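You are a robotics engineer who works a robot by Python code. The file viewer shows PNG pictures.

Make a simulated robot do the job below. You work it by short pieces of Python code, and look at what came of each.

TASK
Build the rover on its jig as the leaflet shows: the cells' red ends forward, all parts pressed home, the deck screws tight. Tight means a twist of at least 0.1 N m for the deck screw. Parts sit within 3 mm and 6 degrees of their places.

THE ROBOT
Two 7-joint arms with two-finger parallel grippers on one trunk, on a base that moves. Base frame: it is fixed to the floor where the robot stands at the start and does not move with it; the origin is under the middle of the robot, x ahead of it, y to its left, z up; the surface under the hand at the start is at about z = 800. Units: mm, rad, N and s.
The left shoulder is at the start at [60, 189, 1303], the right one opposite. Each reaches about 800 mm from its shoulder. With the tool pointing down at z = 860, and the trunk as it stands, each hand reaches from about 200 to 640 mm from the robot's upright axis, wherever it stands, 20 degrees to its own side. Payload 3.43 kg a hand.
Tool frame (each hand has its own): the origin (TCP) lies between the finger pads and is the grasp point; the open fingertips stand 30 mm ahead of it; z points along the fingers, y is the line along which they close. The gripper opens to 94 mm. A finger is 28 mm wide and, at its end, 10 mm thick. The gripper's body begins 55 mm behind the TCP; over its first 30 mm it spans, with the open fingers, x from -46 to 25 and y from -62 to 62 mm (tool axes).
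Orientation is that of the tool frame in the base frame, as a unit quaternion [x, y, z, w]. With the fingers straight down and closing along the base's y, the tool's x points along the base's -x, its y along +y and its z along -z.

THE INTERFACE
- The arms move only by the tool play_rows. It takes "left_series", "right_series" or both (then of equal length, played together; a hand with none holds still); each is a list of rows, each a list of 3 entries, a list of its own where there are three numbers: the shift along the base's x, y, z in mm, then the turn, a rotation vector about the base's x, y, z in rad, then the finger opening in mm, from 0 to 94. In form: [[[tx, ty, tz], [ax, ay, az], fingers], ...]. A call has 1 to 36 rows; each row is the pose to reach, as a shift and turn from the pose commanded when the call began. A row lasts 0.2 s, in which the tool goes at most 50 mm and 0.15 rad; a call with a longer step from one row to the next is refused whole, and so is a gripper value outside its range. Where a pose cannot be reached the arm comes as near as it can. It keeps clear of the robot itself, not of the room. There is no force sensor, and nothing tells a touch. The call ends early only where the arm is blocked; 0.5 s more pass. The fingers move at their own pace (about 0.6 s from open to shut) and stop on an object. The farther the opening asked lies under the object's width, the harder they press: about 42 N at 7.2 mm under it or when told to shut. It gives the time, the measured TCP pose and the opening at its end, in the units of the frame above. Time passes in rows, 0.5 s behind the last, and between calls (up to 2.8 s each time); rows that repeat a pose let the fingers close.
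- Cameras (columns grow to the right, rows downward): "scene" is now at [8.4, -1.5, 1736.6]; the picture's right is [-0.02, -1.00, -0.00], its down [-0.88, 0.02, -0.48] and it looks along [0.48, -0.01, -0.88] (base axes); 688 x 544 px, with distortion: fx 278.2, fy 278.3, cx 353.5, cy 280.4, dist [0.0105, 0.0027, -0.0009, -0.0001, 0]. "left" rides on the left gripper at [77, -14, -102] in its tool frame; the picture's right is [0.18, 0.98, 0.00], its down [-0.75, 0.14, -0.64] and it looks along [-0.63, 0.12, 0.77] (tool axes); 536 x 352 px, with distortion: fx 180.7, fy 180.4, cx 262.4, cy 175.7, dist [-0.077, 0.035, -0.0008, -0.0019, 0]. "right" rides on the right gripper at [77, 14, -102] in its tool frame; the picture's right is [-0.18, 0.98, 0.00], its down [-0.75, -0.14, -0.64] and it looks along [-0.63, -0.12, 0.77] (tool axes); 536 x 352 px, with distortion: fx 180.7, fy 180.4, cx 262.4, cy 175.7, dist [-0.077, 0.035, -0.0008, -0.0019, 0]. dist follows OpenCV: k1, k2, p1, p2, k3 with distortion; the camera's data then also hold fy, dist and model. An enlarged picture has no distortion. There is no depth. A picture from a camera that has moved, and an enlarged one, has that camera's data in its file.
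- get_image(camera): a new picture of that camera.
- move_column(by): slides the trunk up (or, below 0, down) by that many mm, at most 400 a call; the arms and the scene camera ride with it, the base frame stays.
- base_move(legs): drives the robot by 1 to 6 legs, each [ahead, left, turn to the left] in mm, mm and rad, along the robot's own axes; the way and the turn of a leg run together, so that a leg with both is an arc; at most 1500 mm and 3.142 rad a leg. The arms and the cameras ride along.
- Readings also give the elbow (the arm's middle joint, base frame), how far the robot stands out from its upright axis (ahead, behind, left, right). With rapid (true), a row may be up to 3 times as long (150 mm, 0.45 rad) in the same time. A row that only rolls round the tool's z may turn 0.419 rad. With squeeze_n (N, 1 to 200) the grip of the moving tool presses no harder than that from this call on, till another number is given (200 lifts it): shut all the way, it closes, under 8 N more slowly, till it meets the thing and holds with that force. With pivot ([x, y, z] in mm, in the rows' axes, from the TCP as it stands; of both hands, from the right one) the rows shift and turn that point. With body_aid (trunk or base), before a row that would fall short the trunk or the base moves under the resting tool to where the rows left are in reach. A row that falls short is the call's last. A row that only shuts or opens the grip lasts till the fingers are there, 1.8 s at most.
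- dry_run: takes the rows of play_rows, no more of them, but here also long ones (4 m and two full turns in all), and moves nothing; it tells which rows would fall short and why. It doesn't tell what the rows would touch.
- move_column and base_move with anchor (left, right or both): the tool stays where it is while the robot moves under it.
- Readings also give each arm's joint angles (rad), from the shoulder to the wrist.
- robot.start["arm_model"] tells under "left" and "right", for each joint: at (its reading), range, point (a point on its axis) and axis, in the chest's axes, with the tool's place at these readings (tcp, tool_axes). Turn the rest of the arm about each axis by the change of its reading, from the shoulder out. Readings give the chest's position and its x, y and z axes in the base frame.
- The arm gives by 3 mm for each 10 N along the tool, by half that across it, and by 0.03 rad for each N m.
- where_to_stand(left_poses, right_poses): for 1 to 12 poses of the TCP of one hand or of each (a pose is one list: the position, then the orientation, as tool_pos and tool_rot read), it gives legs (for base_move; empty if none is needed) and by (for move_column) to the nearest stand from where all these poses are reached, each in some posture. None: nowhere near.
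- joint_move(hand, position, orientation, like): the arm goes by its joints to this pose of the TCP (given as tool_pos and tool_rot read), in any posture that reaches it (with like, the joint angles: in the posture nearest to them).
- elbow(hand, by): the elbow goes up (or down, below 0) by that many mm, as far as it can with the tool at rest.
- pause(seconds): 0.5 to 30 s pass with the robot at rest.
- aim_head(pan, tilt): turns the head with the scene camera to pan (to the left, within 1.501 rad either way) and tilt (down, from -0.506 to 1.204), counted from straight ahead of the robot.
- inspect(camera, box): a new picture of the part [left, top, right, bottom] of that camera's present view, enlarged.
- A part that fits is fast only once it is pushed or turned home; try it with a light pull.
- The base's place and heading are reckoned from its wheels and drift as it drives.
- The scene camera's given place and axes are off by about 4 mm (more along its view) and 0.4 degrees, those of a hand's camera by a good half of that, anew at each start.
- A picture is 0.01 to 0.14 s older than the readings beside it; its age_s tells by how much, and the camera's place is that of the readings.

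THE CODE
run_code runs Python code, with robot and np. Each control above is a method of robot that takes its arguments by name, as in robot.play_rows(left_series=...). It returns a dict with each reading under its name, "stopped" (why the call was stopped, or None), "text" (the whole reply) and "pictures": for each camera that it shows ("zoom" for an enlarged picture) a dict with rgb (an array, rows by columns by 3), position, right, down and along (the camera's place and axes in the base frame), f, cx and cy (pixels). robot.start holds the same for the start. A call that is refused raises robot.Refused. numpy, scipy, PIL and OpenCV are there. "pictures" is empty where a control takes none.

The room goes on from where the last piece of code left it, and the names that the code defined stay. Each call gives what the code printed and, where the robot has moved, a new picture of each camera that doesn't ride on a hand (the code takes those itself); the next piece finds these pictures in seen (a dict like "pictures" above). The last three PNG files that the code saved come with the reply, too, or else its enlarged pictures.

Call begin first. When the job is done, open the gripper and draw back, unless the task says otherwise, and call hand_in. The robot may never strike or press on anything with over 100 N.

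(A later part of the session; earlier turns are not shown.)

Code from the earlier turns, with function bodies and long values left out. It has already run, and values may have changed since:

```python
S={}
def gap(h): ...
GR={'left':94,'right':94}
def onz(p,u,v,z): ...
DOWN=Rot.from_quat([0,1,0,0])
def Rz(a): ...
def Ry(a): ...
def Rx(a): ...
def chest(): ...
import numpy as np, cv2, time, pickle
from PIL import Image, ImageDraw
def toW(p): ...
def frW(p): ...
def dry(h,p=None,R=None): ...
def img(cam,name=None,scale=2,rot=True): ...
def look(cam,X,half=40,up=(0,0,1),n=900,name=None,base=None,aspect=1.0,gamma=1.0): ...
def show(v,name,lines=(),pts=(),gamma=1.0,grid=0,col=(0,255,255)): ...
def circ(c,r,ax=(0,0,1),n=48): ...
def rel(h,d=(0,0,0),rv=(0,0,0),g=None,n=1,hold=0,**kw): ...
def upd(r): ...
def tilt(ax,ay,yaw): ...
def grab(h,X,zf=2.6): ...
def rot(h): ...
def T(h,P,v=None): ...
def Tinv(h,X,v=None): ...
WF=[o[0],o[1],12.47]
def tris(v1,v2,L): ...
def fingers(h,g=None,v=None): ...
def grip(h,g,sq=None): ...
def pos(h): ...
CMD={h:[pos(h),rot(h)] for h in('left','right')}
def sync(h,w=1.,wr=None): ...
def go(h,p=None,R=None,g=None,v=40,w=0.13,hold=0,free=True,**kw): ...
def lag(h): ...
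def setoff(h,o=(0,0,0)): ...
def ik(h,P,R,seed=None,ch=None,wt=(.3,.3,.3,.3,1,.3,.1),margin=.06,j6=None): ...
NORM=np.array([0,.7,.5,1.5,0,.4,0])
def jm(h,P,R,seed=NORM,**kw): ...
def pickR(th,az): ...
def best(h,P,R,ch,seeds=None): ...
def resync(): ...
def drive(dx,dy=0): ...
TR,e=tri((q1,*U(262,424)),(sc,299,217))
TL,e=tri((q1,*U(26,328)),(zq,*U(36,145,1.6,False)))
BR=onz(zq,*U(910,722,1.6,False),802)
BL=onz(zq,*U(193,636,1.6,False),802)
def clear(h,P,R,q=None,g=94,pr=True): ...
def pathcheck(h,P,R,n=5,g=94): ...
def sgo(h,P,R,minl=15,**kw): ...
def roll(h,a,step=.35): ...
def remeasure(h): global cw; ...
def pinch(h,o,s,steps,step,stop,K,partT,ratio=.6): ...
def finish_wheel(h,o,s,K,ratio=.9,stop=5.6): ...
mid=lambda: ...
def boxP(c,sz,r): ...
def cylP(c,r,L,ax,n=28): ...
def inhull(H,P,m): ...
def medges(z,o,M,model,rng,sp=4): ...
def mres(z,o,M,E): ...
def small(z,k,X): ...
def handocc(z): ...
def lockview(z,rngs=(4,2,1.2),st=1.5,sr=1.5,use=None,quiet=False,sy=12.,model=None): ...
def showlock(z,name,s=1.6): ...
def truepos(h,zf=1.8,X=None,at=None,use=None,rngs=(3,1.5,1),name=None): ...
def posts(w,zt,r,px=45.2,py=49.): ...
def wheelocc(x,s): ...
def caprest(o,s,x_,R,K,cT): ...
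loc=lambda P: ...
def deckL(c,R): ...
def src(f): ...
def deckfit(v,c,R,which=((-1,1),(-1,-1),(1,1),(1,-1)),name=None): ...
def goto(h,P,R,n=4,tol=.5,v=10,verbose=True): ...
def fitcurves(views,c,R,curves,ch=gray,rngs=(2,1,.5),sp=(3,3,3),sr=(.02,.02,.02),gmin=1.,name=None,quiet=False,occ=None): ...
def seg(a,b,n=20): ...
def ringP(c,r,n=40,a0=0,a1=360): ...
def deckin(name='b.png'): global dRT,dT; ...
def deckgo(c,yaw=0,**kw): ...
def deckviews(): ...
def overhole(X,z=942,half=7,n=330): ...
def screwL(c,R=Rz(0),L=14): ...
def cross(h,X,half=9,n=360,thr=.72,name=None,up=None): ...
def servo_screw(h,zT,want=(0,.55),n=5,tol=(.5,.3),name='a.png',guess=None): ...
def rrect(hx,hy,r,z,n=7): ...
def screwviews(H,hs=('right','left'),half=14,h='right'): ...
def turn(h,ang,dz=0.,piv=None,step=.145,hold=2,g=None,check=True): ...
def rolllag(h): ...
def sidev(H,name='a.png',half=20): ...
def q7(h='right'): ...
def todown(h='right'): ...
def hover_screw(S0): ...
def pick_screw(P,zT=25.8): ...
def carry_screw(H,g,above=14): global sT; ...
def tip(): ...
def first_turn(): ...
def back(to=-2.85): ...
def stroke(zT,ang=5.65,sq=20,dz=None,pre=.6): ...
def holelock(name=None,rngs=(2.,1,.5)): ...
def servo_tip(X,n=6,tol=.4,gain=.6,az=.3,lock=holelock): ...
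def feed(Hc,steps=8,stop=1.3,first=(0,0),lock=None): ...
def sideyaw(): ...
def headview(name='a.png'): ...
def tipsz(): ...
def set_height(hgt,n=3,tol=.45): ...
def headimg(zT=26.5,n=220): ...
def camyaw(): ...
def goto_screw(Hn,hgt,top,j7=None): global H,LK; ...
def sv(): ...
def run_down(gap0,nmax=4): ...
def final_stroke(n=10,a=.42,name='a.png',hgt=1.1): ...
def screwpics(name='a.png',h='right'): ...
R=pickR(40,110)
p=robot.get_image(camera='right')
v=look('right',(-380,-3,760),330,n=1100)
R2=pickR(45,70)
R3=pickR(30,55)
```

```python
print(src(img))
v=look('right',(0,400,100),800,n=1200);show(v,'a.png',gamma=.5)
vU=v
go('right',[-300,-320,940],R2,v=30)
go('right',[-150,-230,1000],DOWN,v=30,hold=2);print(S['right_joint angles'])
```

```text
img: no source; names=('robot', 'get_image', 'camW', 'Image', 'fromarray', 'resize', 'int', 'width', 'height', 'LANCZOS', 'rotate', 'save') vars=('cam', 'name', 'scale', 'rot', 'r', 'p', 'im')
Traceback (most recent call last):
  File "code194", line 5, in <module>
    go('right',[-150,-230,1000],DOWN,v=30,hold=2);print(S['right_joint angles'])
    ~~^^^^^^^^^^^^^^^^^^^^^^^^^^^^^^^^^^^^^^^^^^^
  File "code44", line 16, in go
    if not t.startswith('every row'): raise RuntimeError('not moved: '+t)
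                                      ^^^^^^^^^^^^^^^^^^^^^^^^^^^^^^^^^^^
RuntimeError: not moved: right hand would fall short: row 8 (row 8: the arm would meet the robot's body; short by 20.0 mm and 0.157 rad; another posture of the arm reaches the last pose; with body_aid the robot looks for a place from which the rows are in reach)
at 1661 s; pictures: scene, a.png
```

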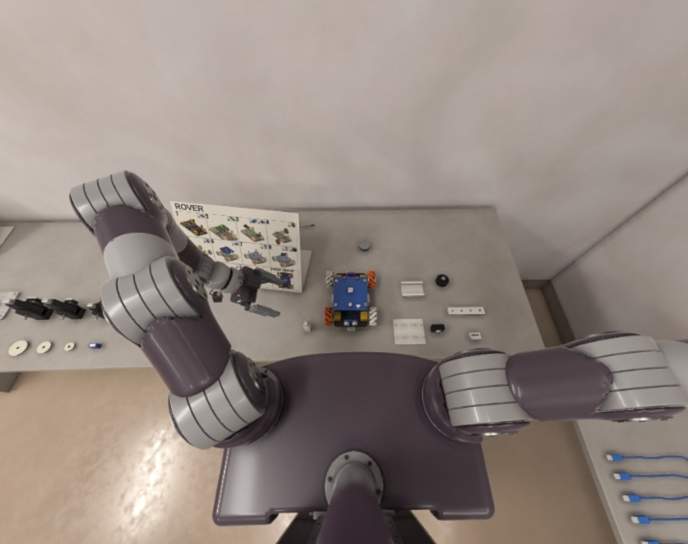

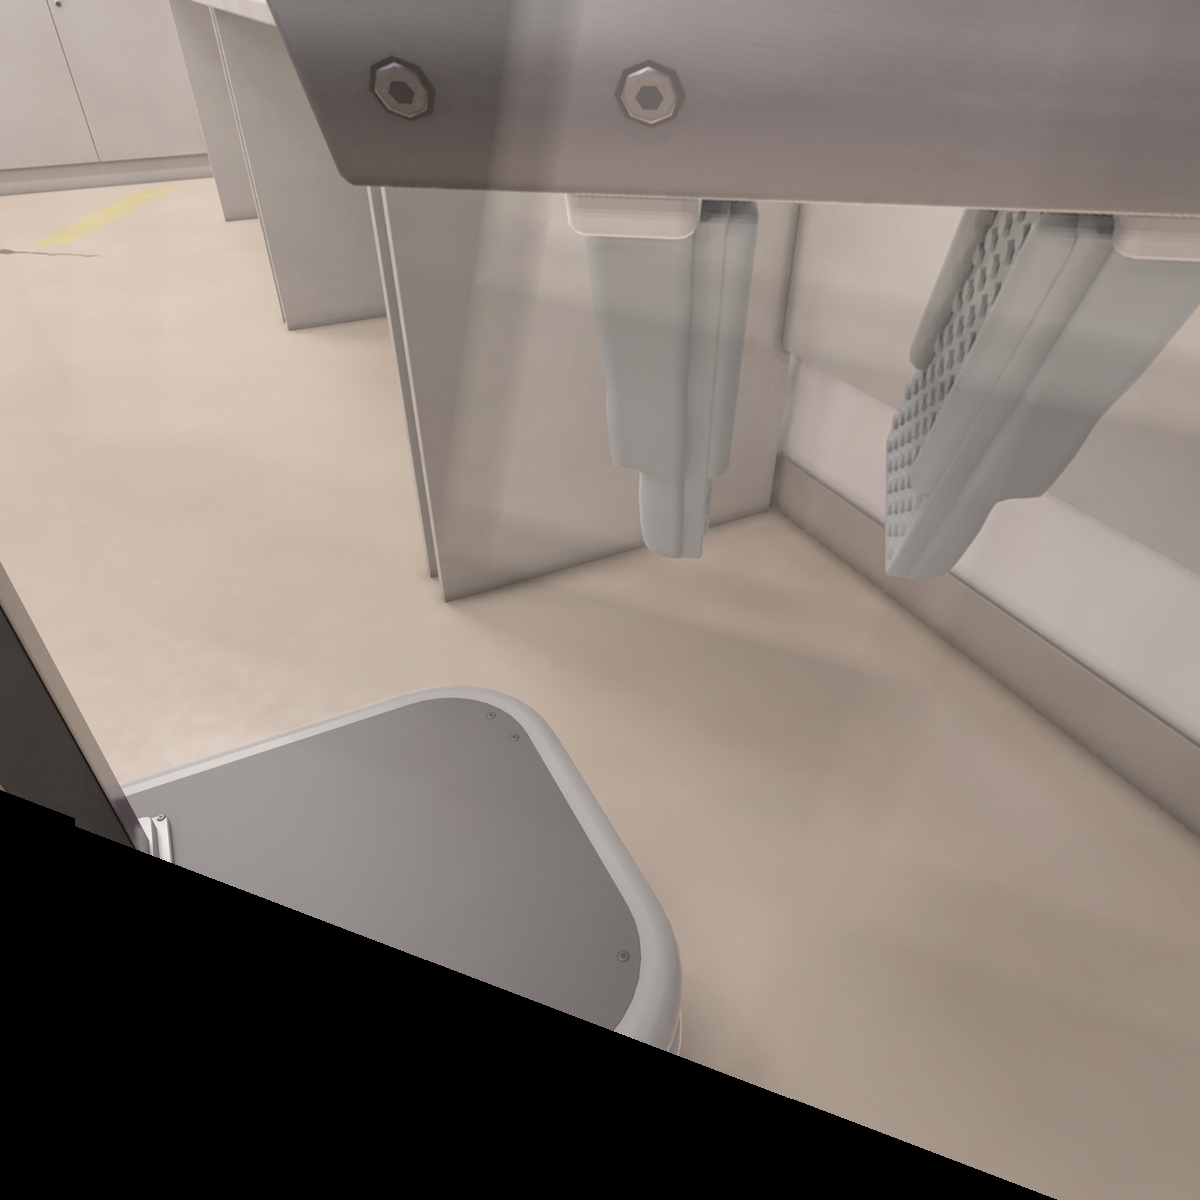

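```python
print('panel',onz(vU,447,601,0).round(),onz(vU,772,508,0).round())
for z in(200,250,300): print(z,onz(vU,440,686,z).round(),onz(vU,560,745,z).round(),onz(vU,665,905,z).round(),onz(vU,125,787,z).round())
print(S['right_joint angles'],NORM)
for P,R in(([-230,-330,1000],R2),([-200,-330,980],R2),([-170,-300,960],pickR(40,110))):
    print(dry('right',P,R)[:60])
```

```text
panel [-152.  618.    0.] [455. 623.   0.]
200 [-264.  225.  200.] [-190.   99.  200.] [-185.  -87.  200.] [-551.  224.  200.]
250 [-276.  171.  250.] [-207.   57.  250.] [-203. -113.  250.] [-537.  170.  250.]
300 [-287.  117.  300.] [-225.   14.  300.] [-221. -140.  300.] [-524.  116.  300.]
[1.515, 1.15, 0.237, 2.046, -2.538, -0.518, -0.237] [0.  0.7 0.5 1.5 0.  0.4 0. ]
every row is in reach
every row is in reach
every row is in reach
at 1661 s; pictures: scene
```

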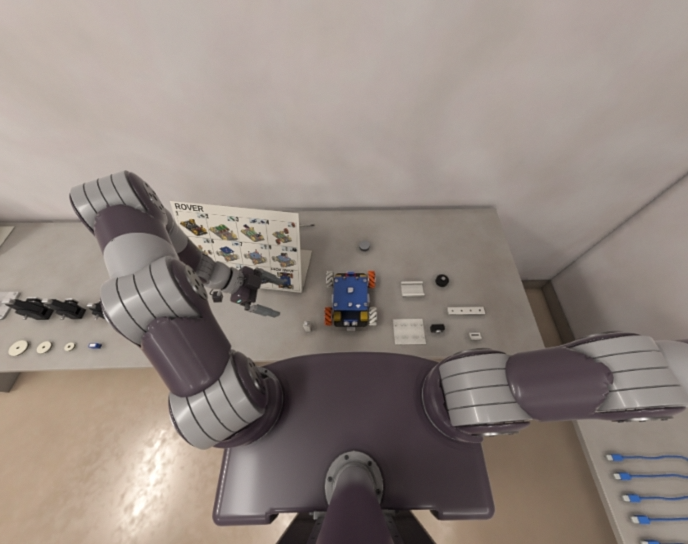

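```python
go('right',[-200,-330,985],R2,v=30)
jm('right',[-40,-280,1030],DOWN)
from contextlib import contextmanager
@contextmanager
def at_stand(x,y,z=None):
    old=list(S['chest position']);c=frW([x,y,old[2] if z is None else z]);S['chest position']=list(c)
    try: yield
    finally: S['chest position']=old
for nm,P,R in(('driver',[355,285,832],tilt(0,0,-90)),('antenna',[344,441,860],DOWN)):
  for (x,y,z) in((-160,250,1327),(-160,300,1327),(-160,300,1400),(-160,300,1270),(-140,200,1327),(-190,250,1327)):
    with at_stand(x,y,z):
        out=[]
        for j6 in(.3,.45,.6,.75):
            q,e=ik('left',P,R,NORM,j6=j6,wt=(.1,)*7)
            if e<1: o=clear('left',P,R,q,50,False);out.append((round(q[5],2),{k:v[0] for k,v in o.items()}))
        print(nm,(x,y,z),[(a,b['wrist'],b['fore'],b['upper'],b['body'],b['cam']) for a,b in out])
```

```text
jm [ 0.27  0.46  0.6   1.81 -0.    0.28 -0.26] 0.0
right [ -39.582 -278.901 1031.337] z [ 0.004 -0.001 -1.   ] y [ 0.001  1.    -0.001] gap 29.8 q [ 0.267  0.504  0.435  1.923  0.     0.274 -0.26 ]
driver (-160, 250, 1327) [(np.float64(0.55), 99, 48, 123, 66, 92), (np.float64(0.55), 99, 48, 122, 66, 92), (np.float64(0.6), 99, 42, 115, 66, 92), (np.float64(0.75), 99, 24, 95, 66, 92)]
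driver (-160, 300, 1327) [(np.float64(0.67), 99, 35, 104, 66, 92), (np.float64(0.67), 99, 35, 104, 66, 92), (np.float64(0.67), 99, 35, 104, 66, 92), (np.float64(0.75), 99, 25, 93, 66, 92)]
driver (-160, 300, 1400) []
driver (-160, 300, 1270) [(np.float64(0.6), 99, 44, 115, 66, 92), (np.float64(0.6), 99, 44, 115, 66, 92), (np.float64(0.6), 99, 43, 114, 66, 92), (np.float64(0.75), 99, 25, 94, 66, 92)]
driver (-140, 200, 1327) [(np.float64(0.38), 99, 64, 147, 66, 92), (np.float64(0.45), 99, 57, 137, 66, 92), (np.float64(0.6), 99, 41, 116, 66, 92), (np.float64(0.71), 99, 28, 101, 66, 92)]
driver (-190, 250, 1327) [(np.float64(0.77), 99, 21, 93, 66, 92), (np.float64(0.77), 99, 21, 93, 66, 92), (np.float64(0.77), 99, 21, 93, 66, 92), (np.float64(0.77), 99, 21, 93, 66, 92)]
antenna (-160, 250, 1327) [(np.float64(0.35), 65, 52, 179, 78, 26), (np.float64(0.45), 65, 47, 168, 78, 26), (np.float64(0.6), 65, 37, 152, 78, 26), (np.float64(0.72), 65, 28, 138, 78, 26)]
antenna (-160, 300, 1327) [(np.float64(0.36), 65, 51, 178, 78, 26), (np.float64(0.45), 65, 47, 169, 78, 26), (np.float64(0.6), 65, 36, 152, 78, 26), (np.float64(0.73), 65, 27, 139, 78, 26)]
antenna (-160, 300, 1400) [(np.float64(0.43), 65, 48, 170, 78, 26), (np.float64(0.45), 65, 47, 168, 78, 26), (np.float64(0.6), 65, 36, 152, 78, 26), (np.float64(0.7), 65, 29, 141, 78, 26)]
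antenna (-160, 300, 1270) [(np.float64(0.37), 65, 51, 177, 78, 26), (np.float64(0.45), 65, 47, 168, 78, 26), (np.float64(0.6), 65, 36, 152, 78, 26), (np.float64(0.75), 65, 25, 137, 78, 26)]
antenna (-140, 200, 1327) [(np.float64(0.3), 65, 54, 185, 78, 26), (np.float64(0.45), 65, 47, 168, 78, 26), (np.float64(0.6), 65, 37, 151, 78, 26), (np.float64(0.68), 65, 31, 141, 78, 26)]
antenna (-190, 250, 1327) [(np.float64(0.49), 65, 45, 164, 78, 26), (np.float64(0.49), 65, 45, 164, 78, 26), (np.float64(0.6), 65, 37, 151, 78, 26), (np.float64(0.75), 65, 26, 136, 78, 26)]
at 1667 s; pictures: scene
```

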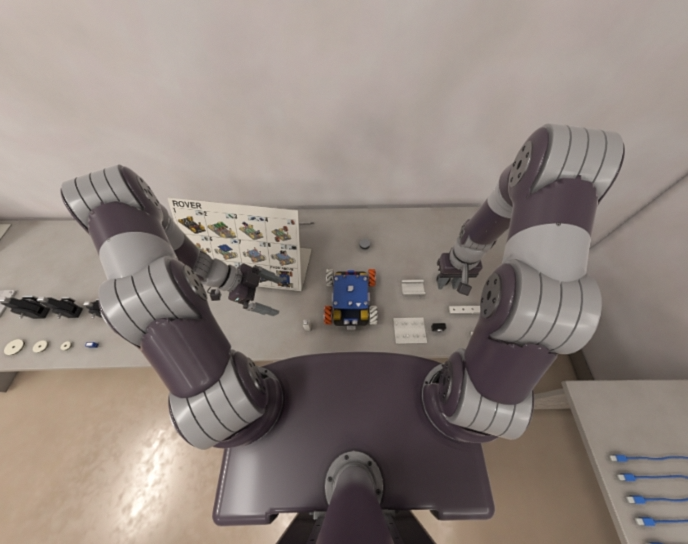

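```python
setoff('left');setoff('right')
go('left',[-70,210,1080],tilt(-20,0,-90),g=60,v=30)
print(S['left_joint angles'])
go('left',[-10,190,1150],tilt(0,12,-90) if False else Ry(-12)*tilt(0,0,-90),v=30)
print(S['left_joint angles'])
go('left',[-10,190,1150],tilt(0,0,-90),v=30,hold=2)
print(S['left_joint angles'],S['stands out'],S['robot x, y, heading'],WF,toW(chest()[0]))
print(clear('left',pos('left'),rot('left'),np.array(S['left_joint angles'])))
```

```text
[0.309, 0.499, 0.178, 2.199, -2.382, -0.489, 0.545]
Traceback (most recent call last):
  File "code197", line 4, in <module>
    go('left',[-10,190,1150],tilt(0,12,-90) if False else Ry(-12)*tilt(0,0,-90),v=30)
    ~~^^^^^^^^^^^^^^^^^^^^^^^^^^^^^^^^^^^^^^^^^^^^^^^^^^^^^^^^^^^^^^^^^^^^^^^^^^^^^^^
  File "code44", line 16, in go
    if not t.startswith('every row'): raise RuntimeError('not moved: '+t)
                                      ^^^^^^^^^^^^^^^^^^^^^^^^^^^^^^^^^^^
RuntimeError: not moved: left hand would fall short: row 3 (row 3: joint 5 at its end (1 is at the shoulder); short by 20.0 mm and 0.087 rad; another posture of the arm reaches the last pose; with body_aid the robot looks for a place from which the rows are in reach)
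at 1668 s; pictures: scene
```

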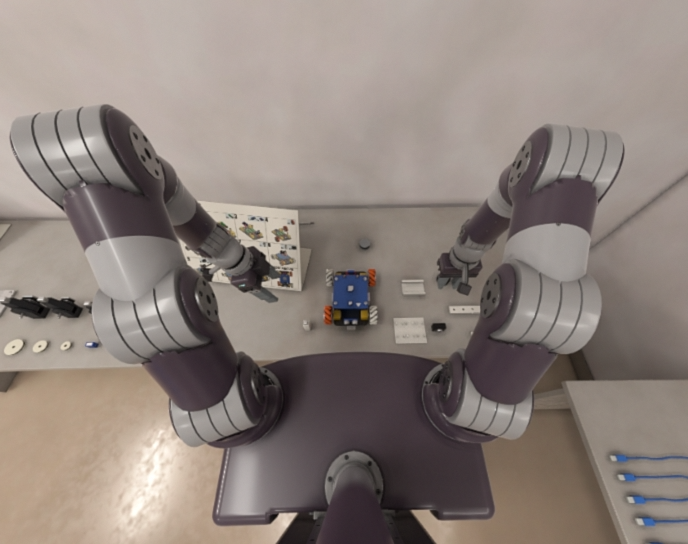

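```python
jm('left',[-80,200,1140],tilt(0,0,-90),seed=np.array([0,.4,.3,2.,0,.4,-1.5]))
go('left',[-30,195,1150],tilt(0,0,-90),v=30,hold=2)
print(S['left_joint angles'],S['stands out'],S['robot x, y, heading'],np.round(WF,2),toW(chest()[0]))
print(clear('left',pos('left'),rot('left'),np.array(S['left_joint angles'])))
```

```text
jm [ 0.05  0.18  0.27  2.2  -0.    0.49 -1.62] 0.0
left [ -82.153  200.343 1139.795] z [ 0.    -0.001 -1.   ] y [1. 0. 0.] gap 59.7 q [ 0.047  0.391 -0.148  2.429  0.002  0.468 -1.625]
[0.026, 0.492, -0.183, 2.229, 0.002, 0.602, -1.604] [448.0, 248.0, 302.0, 325.0] [72.9, -122.2, 0.212] [488.18 -32.45  11.96] [-426.376   -3.566 1278.3  ]
[ 0.03  0.49 -0.18  2.23  0.    0.6  -1.6 ] (leaflet gap, lowest z, farthest x) {'fing': (172, 1120, 33), 'body': (211, 1205, 34), 'cam': (280, 1232, -22), 'wrist': (260, 1228, 18), 'fore': (319, 1306, 19), 'upper': (537, 1354, -148)}
{'fing': (172, 1120, 33), 'body': (211, 1205, 34), 'cam': (280, 1232, -22), 'wrist': (260, 1228, 18), 'fore': (319, 1306, 19), 'upper': (537, 1354, -148)}
at 1673 s; pictures: scene
```

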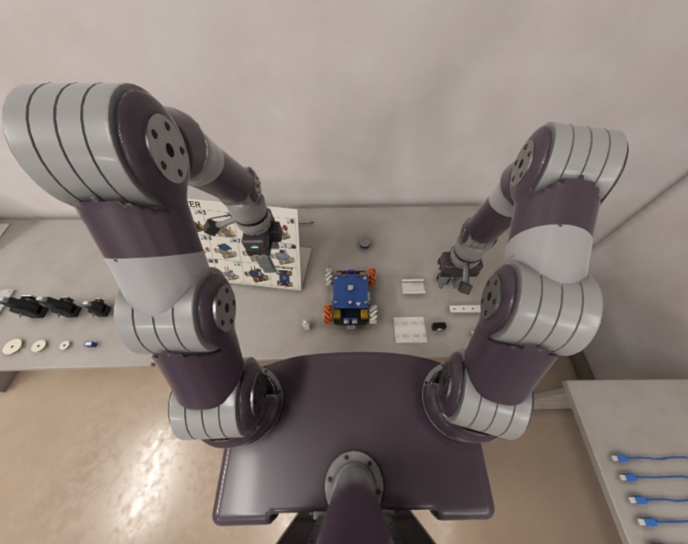

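```python
upd(robot.move_column(by=40));resync()
drive(180,133)
print(toW(chest()[0]).round(),pos('left').round(),pos('right').round())
v=look('scene',(150,250,900),420,up=(1,0,0),n=1100,aspect=.7);show(v,'a.png',[np.array([BR,BL,TL,TR,BR]),np.array([[-195,-500,800],[-195,600,800]])],gamma=.8)
```

```text
None [224.5, 48.4, 0.211]
[-241.  137. 1316.] [ 156.  336. 1190.] [ 142. -138. 1071.]
at 1680 s; pictures: scene, a.png
```

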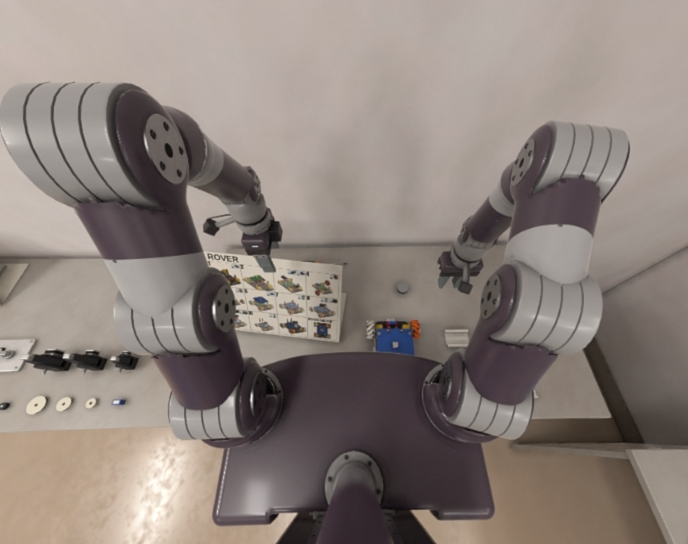

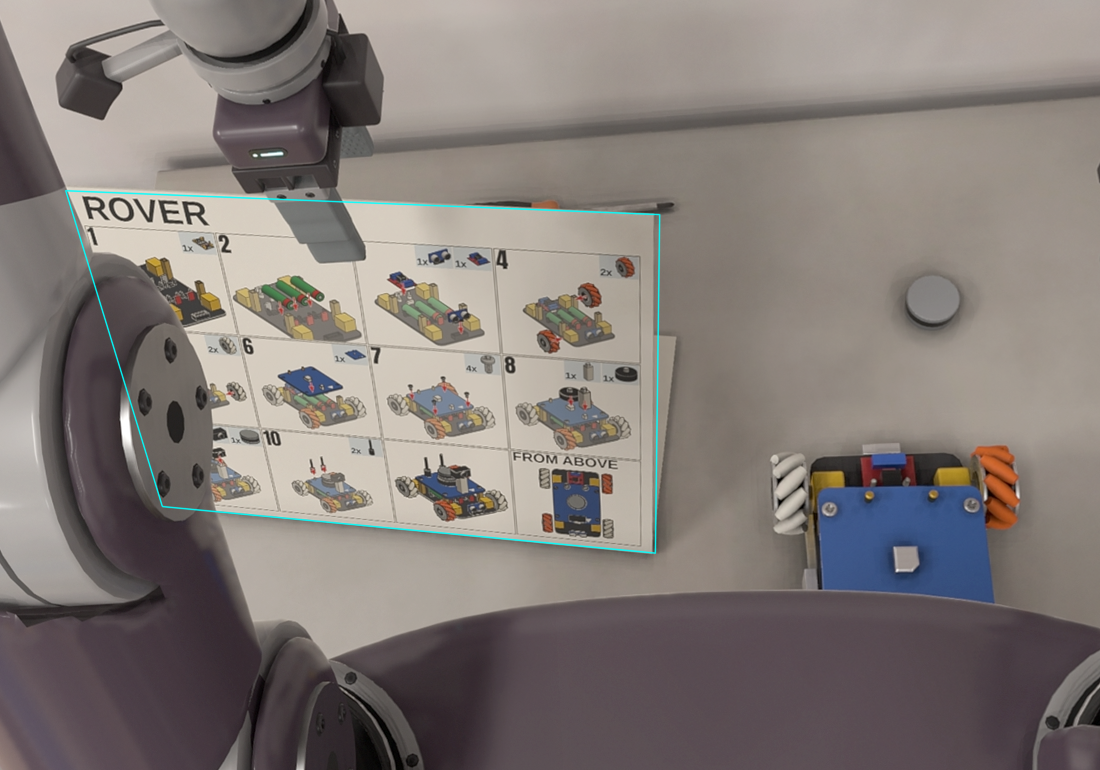

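```python
drive(88,0)
print(toW(chest()[0]).round(),pos('left').round(),pos('right').round())
RS=tilt(0,0,-90)
sgo('left',[345,250,1140],RS,g=60,v=25,hold=4)
print(S['left_joint angles'])
img('left','a.png')
w1=look('left',(355,270,812),130,up=(0,-1,0),n=1000);show(w1,'b.png',gamma=.7)
```

```text
None [309.7, 70.9, 0.211]
[-150.  137. 1316.] [ 247.  335. 1189.] [ 232. -139. 1071.]
[-0.175, 0.827, -0.194, 1.803, 0.0, 0.702, -1.401]
at 1685 s; pictures: scene, a.png, b.png
```

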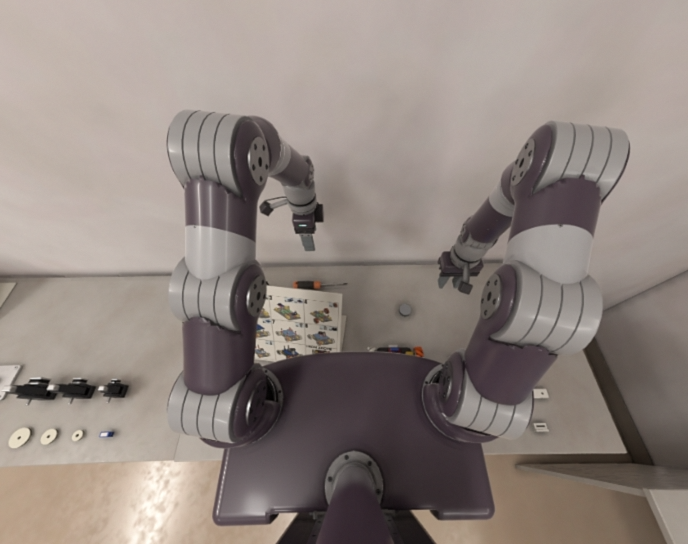

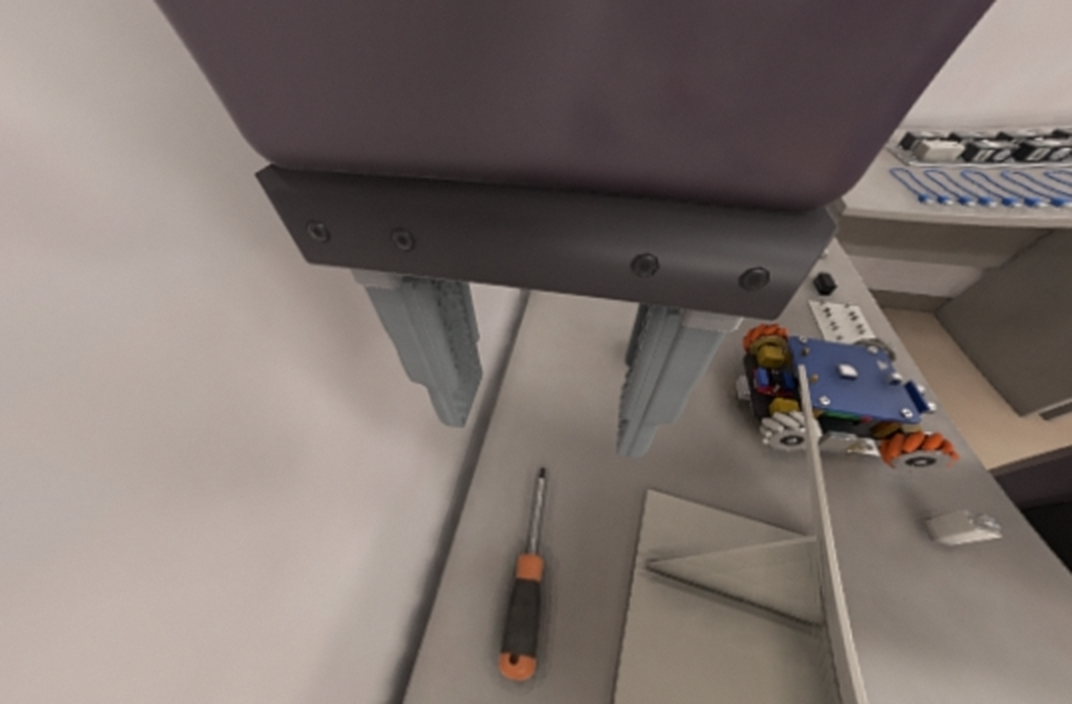

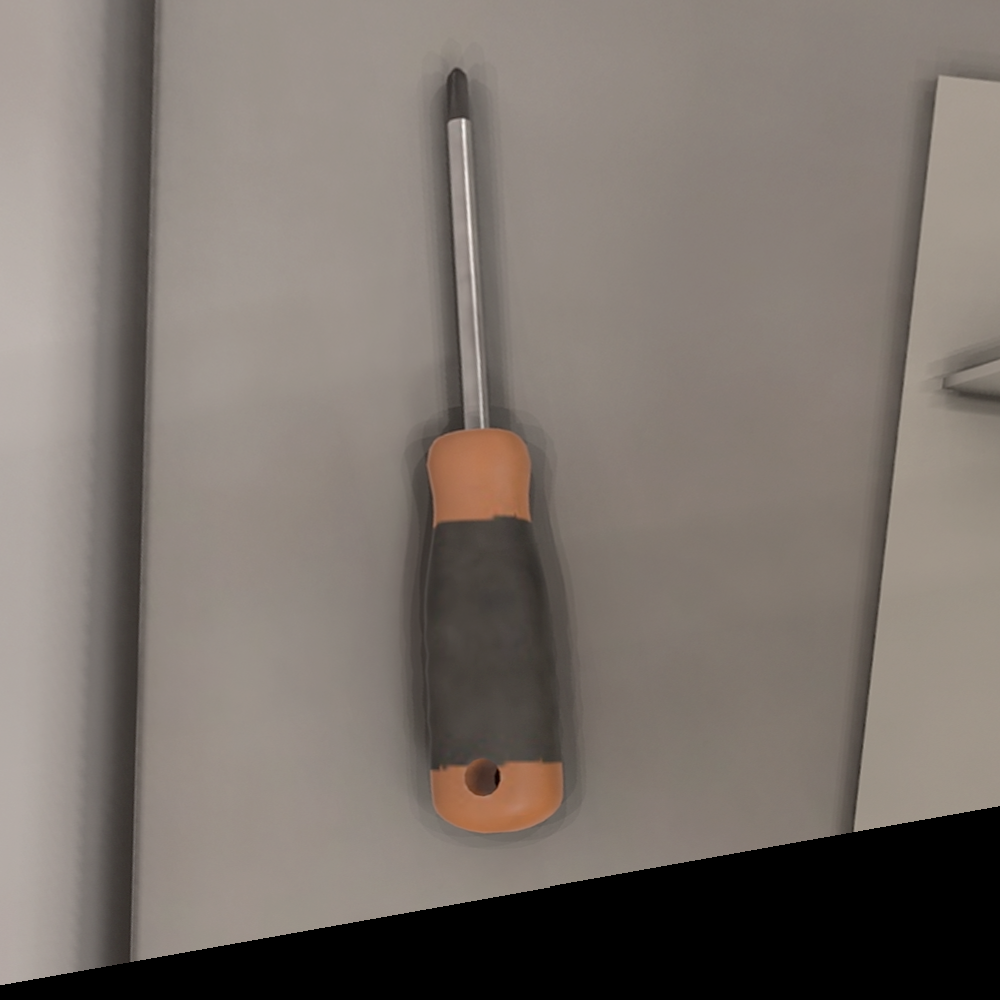

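```python
def clr(h='left'): return clear(h,pos(h),rot(h),np.array(S[h+'_joint angles']),GR[h])
sgo('left',[350,270,1040],RS,v=25,hold=1);clr()
sgo('left',[350,290,950],RS,v=25,hold=4);clr()
w2=look('left',(355,265,812),115,up=(0,-1,0),n=1000);show(w2,'b.png',gamma=.7)
img('left','a.png');print(S['chest position'])
```

```text
[-0.13  1.03 -0.1   1.71  0.    0.51 -1.44] (leaflet gap, lowest z, farthest x) {'fing': (97, 1009, 398), 'body': (83, 1094, 417), 'cam': (111, 1121, 360), 'wrist': (127, 1116, 400), 'fore': (180, 1195, 401), 'upper': (307, 1333, 256)}
[-0.08  1.24 -0.04  1.57 -0.    0.37 -1.49] (leaflet gap, lowest z, farthest x) {'fing': (99, 919, 399), 'body': (76, 1004, 417), 'cam': (94, 1031, 361), 'wrist': (94, 1026, 401), 'fore': (117, 1105, 401), 'upper': (258, 1303, 285)}
[315.4, 70.2, 1315.6]
at 1689 s; pictures: scene, b.png, a.png
```

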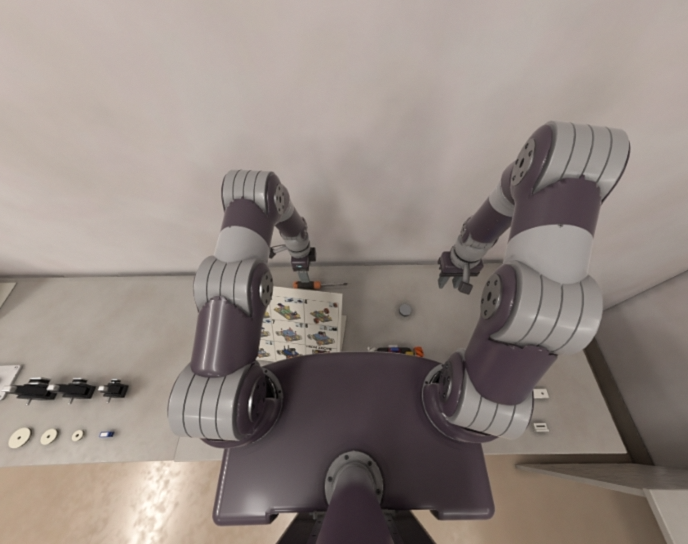

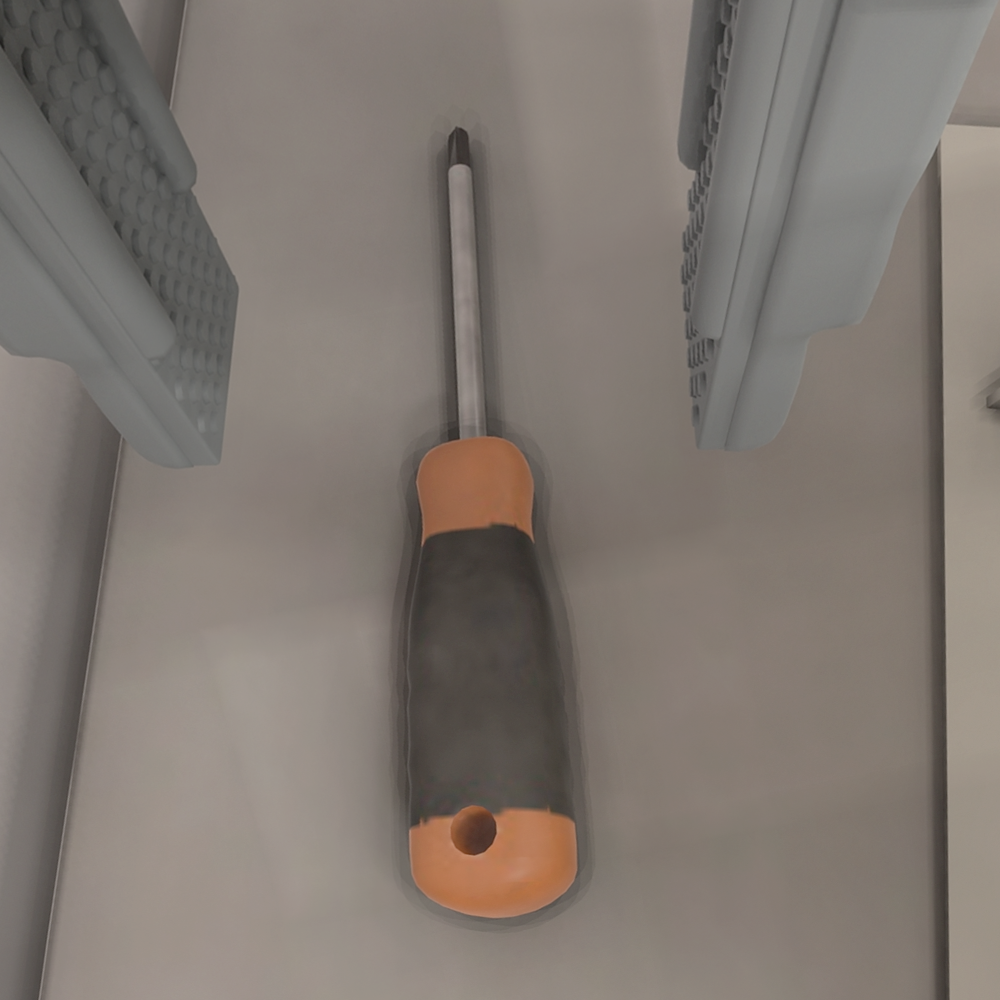

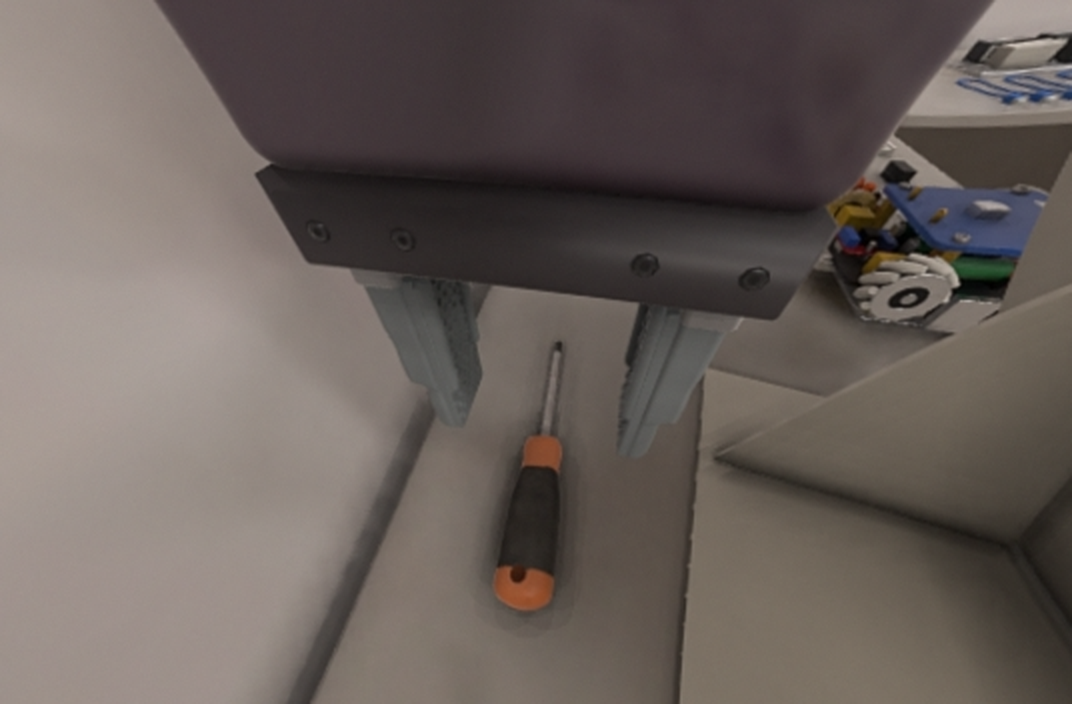

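```python
X=tris(w1,w2,[((457,68),(458,127)),((483,777),(474,830)),((494,515),(491,523)),((458,119),(460,165)),((938,76),(940,124))])
for v,pts in((w1,[(428,465),(531,462),(433,520),(530,518),(425,640),(556,640),(431,780),(563,780),(497,833),(479,428)]),(w2,[(417,487),(534,485),(422,540),(532,535),(408,680),(566,680),(410,840),(577,840),(495,918),(474,436)])):
    print([onz(v,*p,816).round(1).tolist() for p in pts])
print(onz(w2,120,440,800),onz(w2,42,990,800))
```

```text
[366.94 150.27 805.87] 0.03
[358.28 340.62 830.15] 0.27
[355.89 275.44 823.5 ] 0.14
[366.12 165.81 808.78] 0.29
[236.5  153.89 801.89] 0.07
[[373.3, 261.4, 816.0], [346.6, 260.8, 816.0], [371.9, 275.7, 816.0], [346.9, 275.4, 816.0], [373.8, 306.6, 816.0], [340.4, 306.7, 816.0], [372.1, 341.9, 816.0], [338.8, 341.8, 816.0], [355.4, 355.0, 816.0], [360.1, 251.8, 816.0]]
[[373.6, 263.0, 816.0], [346.9, 263.4, 816.0], [372.1, 276.1, 816.0], [347.5, 275.5, 816.0], [374.2, 307.9, 816.0], [340.7, 308.5, 816.0], [372.8, 340.8, 816.0], [339.2, 341.0, 816.0], [355.6, 355.6, 816.0], [360.6, 250.5, 816.0]]
[452.46  240.457 800.   ] [451.798 368.568 800.   ]
at 1689 s; pictures: none, as the robot has not moved
```

```python
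SD_TIP=np.array([366.9,150.3,805.9]);SD_END=np.array([355.3,355.,816.8]);SDu=(SD_END-SD_TIP)/np.linalg.norm(SD_END-SD_TIP)
def sdL(tipP,u):
    e=np.cross(u,[0,0,1] if abs(u[2])<.8 else [1,0,0]);e/=np.linalg.norm(e)
    return [np.array([tipP,tipP+u*205.5])]+[circ(tipP+u*s,r,u) for s,r in((15,3),(100,3),(112,13.3),(125,12.4),(158,16.8),(191,16.7))]
RS=tilt(0,0,-86.8);G=SD_TIP+SDu*127;print(G)
sgo('left',[G[0],G[1],880],RS,g=50,v=20,hold=4);clr();sync('left',1)
w3=look('left',G,70,up=(0,-1,0),n=800);show(w3,'a.png',sdL(SD_TIP,SDu)+fingers('left'),gamma=.7)
print(pathcheck('left',[G[0],G[1],834],RS,g=50))
```

```text
[359.725 276.918 812.642]
[-0.11  1.45 -0.04  1.36 -0.01  0.37 -1.4 ] (leaflet gap, lowest z, farthest x) {'fing': (85, 850, 401), 'body': (88, 935, 426), 'cam': (110, 962, 364), 'wrist': (101, 957, 407), 'fore': (90, 1036, 407), 'upper': (196, 1261, 293)}
({'fing': (69, 804), 'body': (71, 889), 'cam': (94, 916), 'wrist': (101, 911), 'fore': (68, 990), 'upper': (149, 1213)}, array([-0.108,  1.605, -0.05 ,  1.207,  0.   ,  0.378, -1.408]))
at 1690 s; pictures: scene, a.png
```

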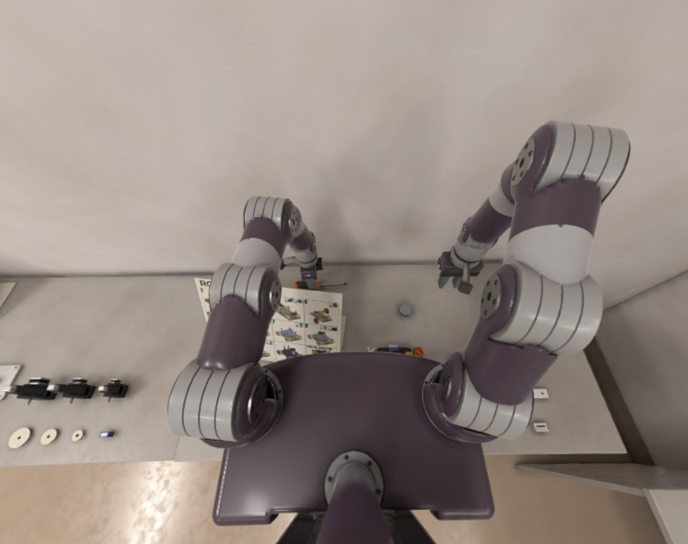

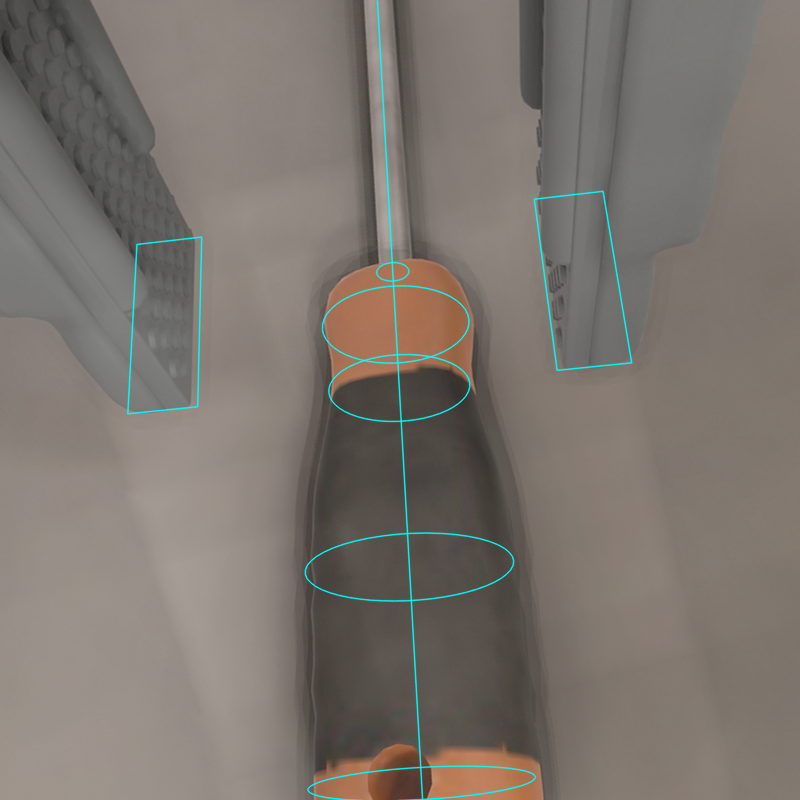

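```python
sgo('left',[G[0]-.7,G[1],834.5],RS,v=10,hold=4);clr();print(lag('left').round(1))
w4=look('left',G,70,up=(0,-1,0),n=700);a=show(w4,None,sdL(SD_TIP,SDu)+fingers('left'),gamma=.7)
grip('left',0,sq=15);grip('left',0,sq=200)
PICK=(pos('left').copy(),rot('left'),CMD['left'][0].copy(),CMD['left'][1],toW(chest()[0]))
tipT=Tinv('left',SD_TIP-[.7,0,0]);uT=rot('left').inv().apply(SDu)
rel('left',(0,0,20),n=5,hold=3)
w5=look('left',T('left',tipT+uT*110),95,up=(0,-1,0),n=700);b=show(w5,None,sdL(T('left',tipT),rot('left').apply(uT)),gamma=.7)
Image.fromarray(np.hstack([a,b])).save('a.png');print(gap('left'),tipT,uT)
```

```text
[-0.11  1.6  -0.04  1.2   0.    0.38 -1.41] (leaflet gap, lowest z, farthest x) {'fing': (69, 805, 401), 'body': (71, 890, 426), 'cam': (94, 917, 364), 'wrist': (103, 912, 407), 'fore': (68, 991, 408), 'upper': (150, 1214, 291)}
[ 0.1 -0.3  0.1]
grip left 0 -> 29.8
grip left 0 -> 29.4
29.4 [-126.606    0.985   29.341] [ 0.998 -0.001 -0.056]
at 1697 s; pictures: scene, a.png
```

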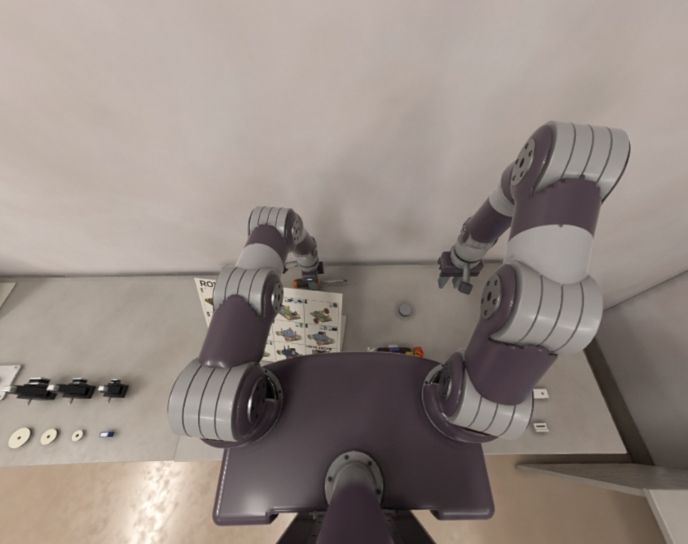

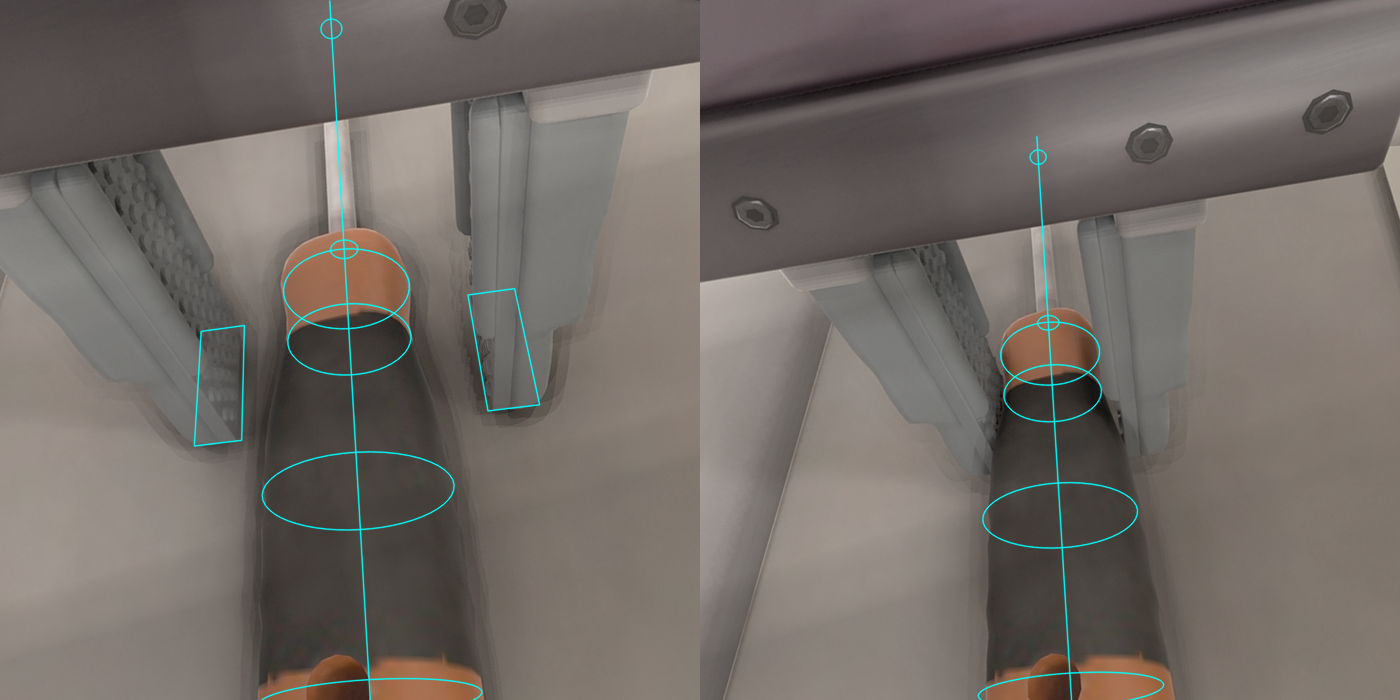

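```python
sgo('left',[350,280,1000],RS,v=25)
sgo('left',[340,290,1165],RS,v=25,hold=2);clr()
w5=look('left',T('left',tipT+uT*110),95,up=(0,-1,0),n=600);show(w5,'a.png',sdL(T('left',tipT),rot('left').apply(uT)),gamma=.7);print(gap('left'),T('left',tipT).round())
```

```text
[-0.08  0.7  -0.08  1.78  0.    0.75 -1.44] (leaflet gap, lowest z, farthest x) {'fing': (138, 1135, 358), 'body': (168, 1220, 408), 'cam': (198, 1247, 346), 'wrist': (213, 1242, 390), 'fore': (283, 1321, 391), 'upper': (357, 1372, 197)}
29.4 [ 349.  162. 1136.]
at 1700 s; pictures: scene, a.png
```

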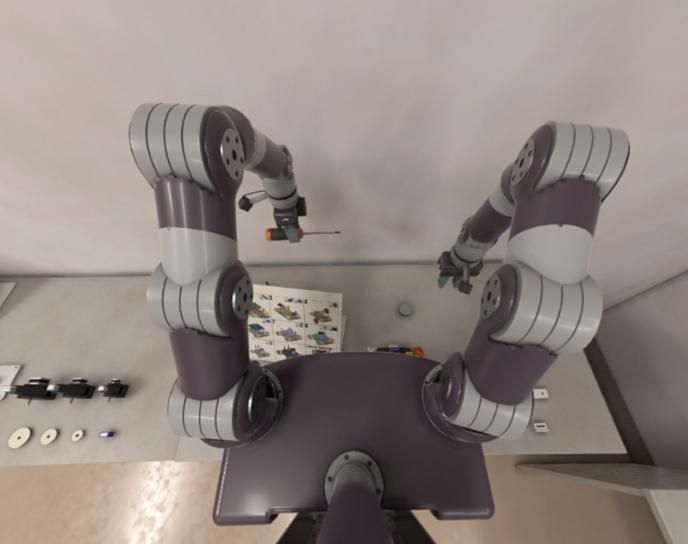

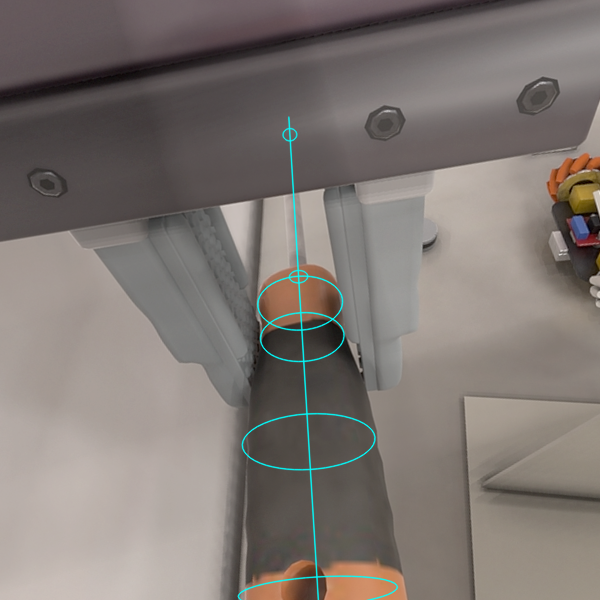

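```python
drive(-310,-135)
print(toW(chest()[0]).round(),pos('left').round(),pos('right').round())
seeds=[[0,.7,.5,1.5,a,b,c] for a in(-1.4,0,1.4) for b in(-1.2,.6) for c in(-2.4,0,2.4)]
def RH(az,lean=0): return Rz(az+90)*Rx(lean)*tilt(-90,0,90)
for az in(-40,-60,-80,-100):
    for lean in(0,30):
        print(az,lean,RH(az,lean).apply([1,0,0]).round(2),RH(az,lean).apply([0,0,1]).round(2),best('left',[-70,20,1060],RH(az,lean),chest(),seeds))
```

```text
None [50.0, -121.5, 0.205]
[-444.    3. 1316.] [  46.  153. 1166.] [ -64. -274. 1071.]
-40 0 [ 0. -0.  1.] [ 0.77 -0.64 -0.  ] []
-40 30 [ 0.38 -0.32  0.87] [ 0.66 -0.56 -0.5 ] [[-0.31, 1.05, 0.21, 2.44, -0.33, -1.57, 2.94]]
-60 0 [-0. -0.  1.] [ 0.5  -0.87 -0.  ] [[0.03, 1.03, 0.79, 1.71, -1.11, -1.75, 2.8]]
-60 30 [ 0.25 -0.43  0.87] [ 0.43 -0.75 -0.5 ] [[-0.07, 0.67, 0.73, 2.0, -0.87, -1.21, 2.91]]
-80 0 [-0. -0.  1.] [ 0.17 -0.98 -0.  ] [[0.11, 1.14, 0.52, 1.68, -1.51, -1.58, 2.94]]
-80 30 [ 0.09 -0.49  0.87] [ 0.15 -0.85 -0.5 ] [[0.02, 0.29, 1.34, 1.34, -1.51, -1.03, -2.94], [0.01, 1.1, -0.05, 2.26, -1.31, -1.09, 2.94]]
-100 0 [-0. -0.  1.] [-0.17 -0.98 -0.  ] [[0.09, 0.93, 1.03, 0.98, -1.83, -1.62, -2.94]]
-100 30 [-0.09 -0.49  0.87] [-0.15 -0.85 -0.5 ] [[0.01, 0.69, 0.77, 1.51, -1.85, -1.09, -2.94]]
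at 1704 s; pictures: scene
```

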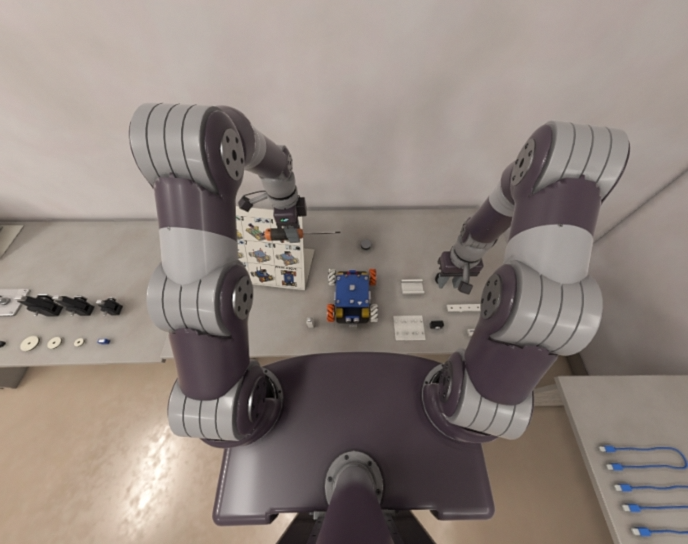

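```python
RLh=tilt(-44,0,90);PLh=np.array([-40,50,1020.])
u=RLh.apply(uT);tp=PLh+RLh.apply(tipT);print(u,tp.round(),(tp+u*205.5).round())
th=np.degrees(np.arctan2(-u[1],u[2]));RRh=tilt(th,0,0);PRh=tp+u*196;print(th,PRh)
seeds=[[0,.7,.5,1.5,a,b,c] for a in(-1.4,1.4) for b in(-.8,.7) for c in(-2,0,2)]
print('L',best('left',PLh,RLh,chest(),seeds));print('R',best('right',PRh,RRh,chest(),seeds))
print(S['left_joint angles'],S['right_joint angles'])
```

```text
[ 0.001 -0.679  0.734] [-41. 121. 911.] [ -41.  -19. 1062.]
42.77573891654823 [ -40.855  -12.419 1054.813]
L [[0.01, 0.67, 0.75, 1.53, -1.76, -0.78, -2.89], [0.0, 0.55, 0.99, 1.35, 1.32, 0.8, 0.35]]
R [[-0.1, 0.79, 0.32, 1.88, -1.63, -0.74, 1.79], [-0.1, 0.24, 1.34, 1.1, 1.2, 0.81, -0.92]]
[-0.084, 0.7, -0.08, 1.775, 0.005, 0.747, -1.436] [0.267, 0.494, 0.417, 1.941, 0.0, 0.286, -0.26]
at 1704 s; pictures: none, as the robot has not moved
```

```python
go('left',[-20,110,1130],tilt(0,0,-10),v=25,w=.11)
go('left',[-30,80,1080],tilt(-20,0,50),v=25,w=.11)
go('left',PLh,RLh,v=20,w=.1,hold=4);print(S['left_joint angles'],gap('left'))
go('right',[-30,-170,1110],tilt(20,0,0),g=56,v=25,w=.1)
go('right',PRh+u*80,RRh,v=20,w=.1,hold=5);print(S['right_joint angles'])
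def sdviews(tp,u,c,half=70,hs=('left','right'),name='a.png',n=650):
    out=[];vs=[]
    for h in hs:
        v=look(h,c,half,up=(0,0,1) if h=='scene' else rot(h).apply([-1,0,0]),n=n);vs.append(v)
        out.append(show(v,None,sdL(tp,u)+[(l,(255,0,255)) for l in fingers('right')+fingers('left')],gamma=.7))
    Image.fromarray(np.hstack(out)).save(name);return vs
tp=T('left',tipT);u=rot('left').apply(uT)
vs=sdviews(tp,u,tp+u*170)
v=look('scene',tp+u*140,190,up=(1,0,0),n=900);show(v,'b.png',sdL(tp,u),gamma=.8)
```

```text
[0.002, 0.897, 0.346, 1.812, 1.482, 0.771, 0.127] 29.4
[0.059, 0.457, 0.585, 1.775, 1.194, 0.817, -1.124]
at 1717 s; pictures: scene, a.png, b.png
```

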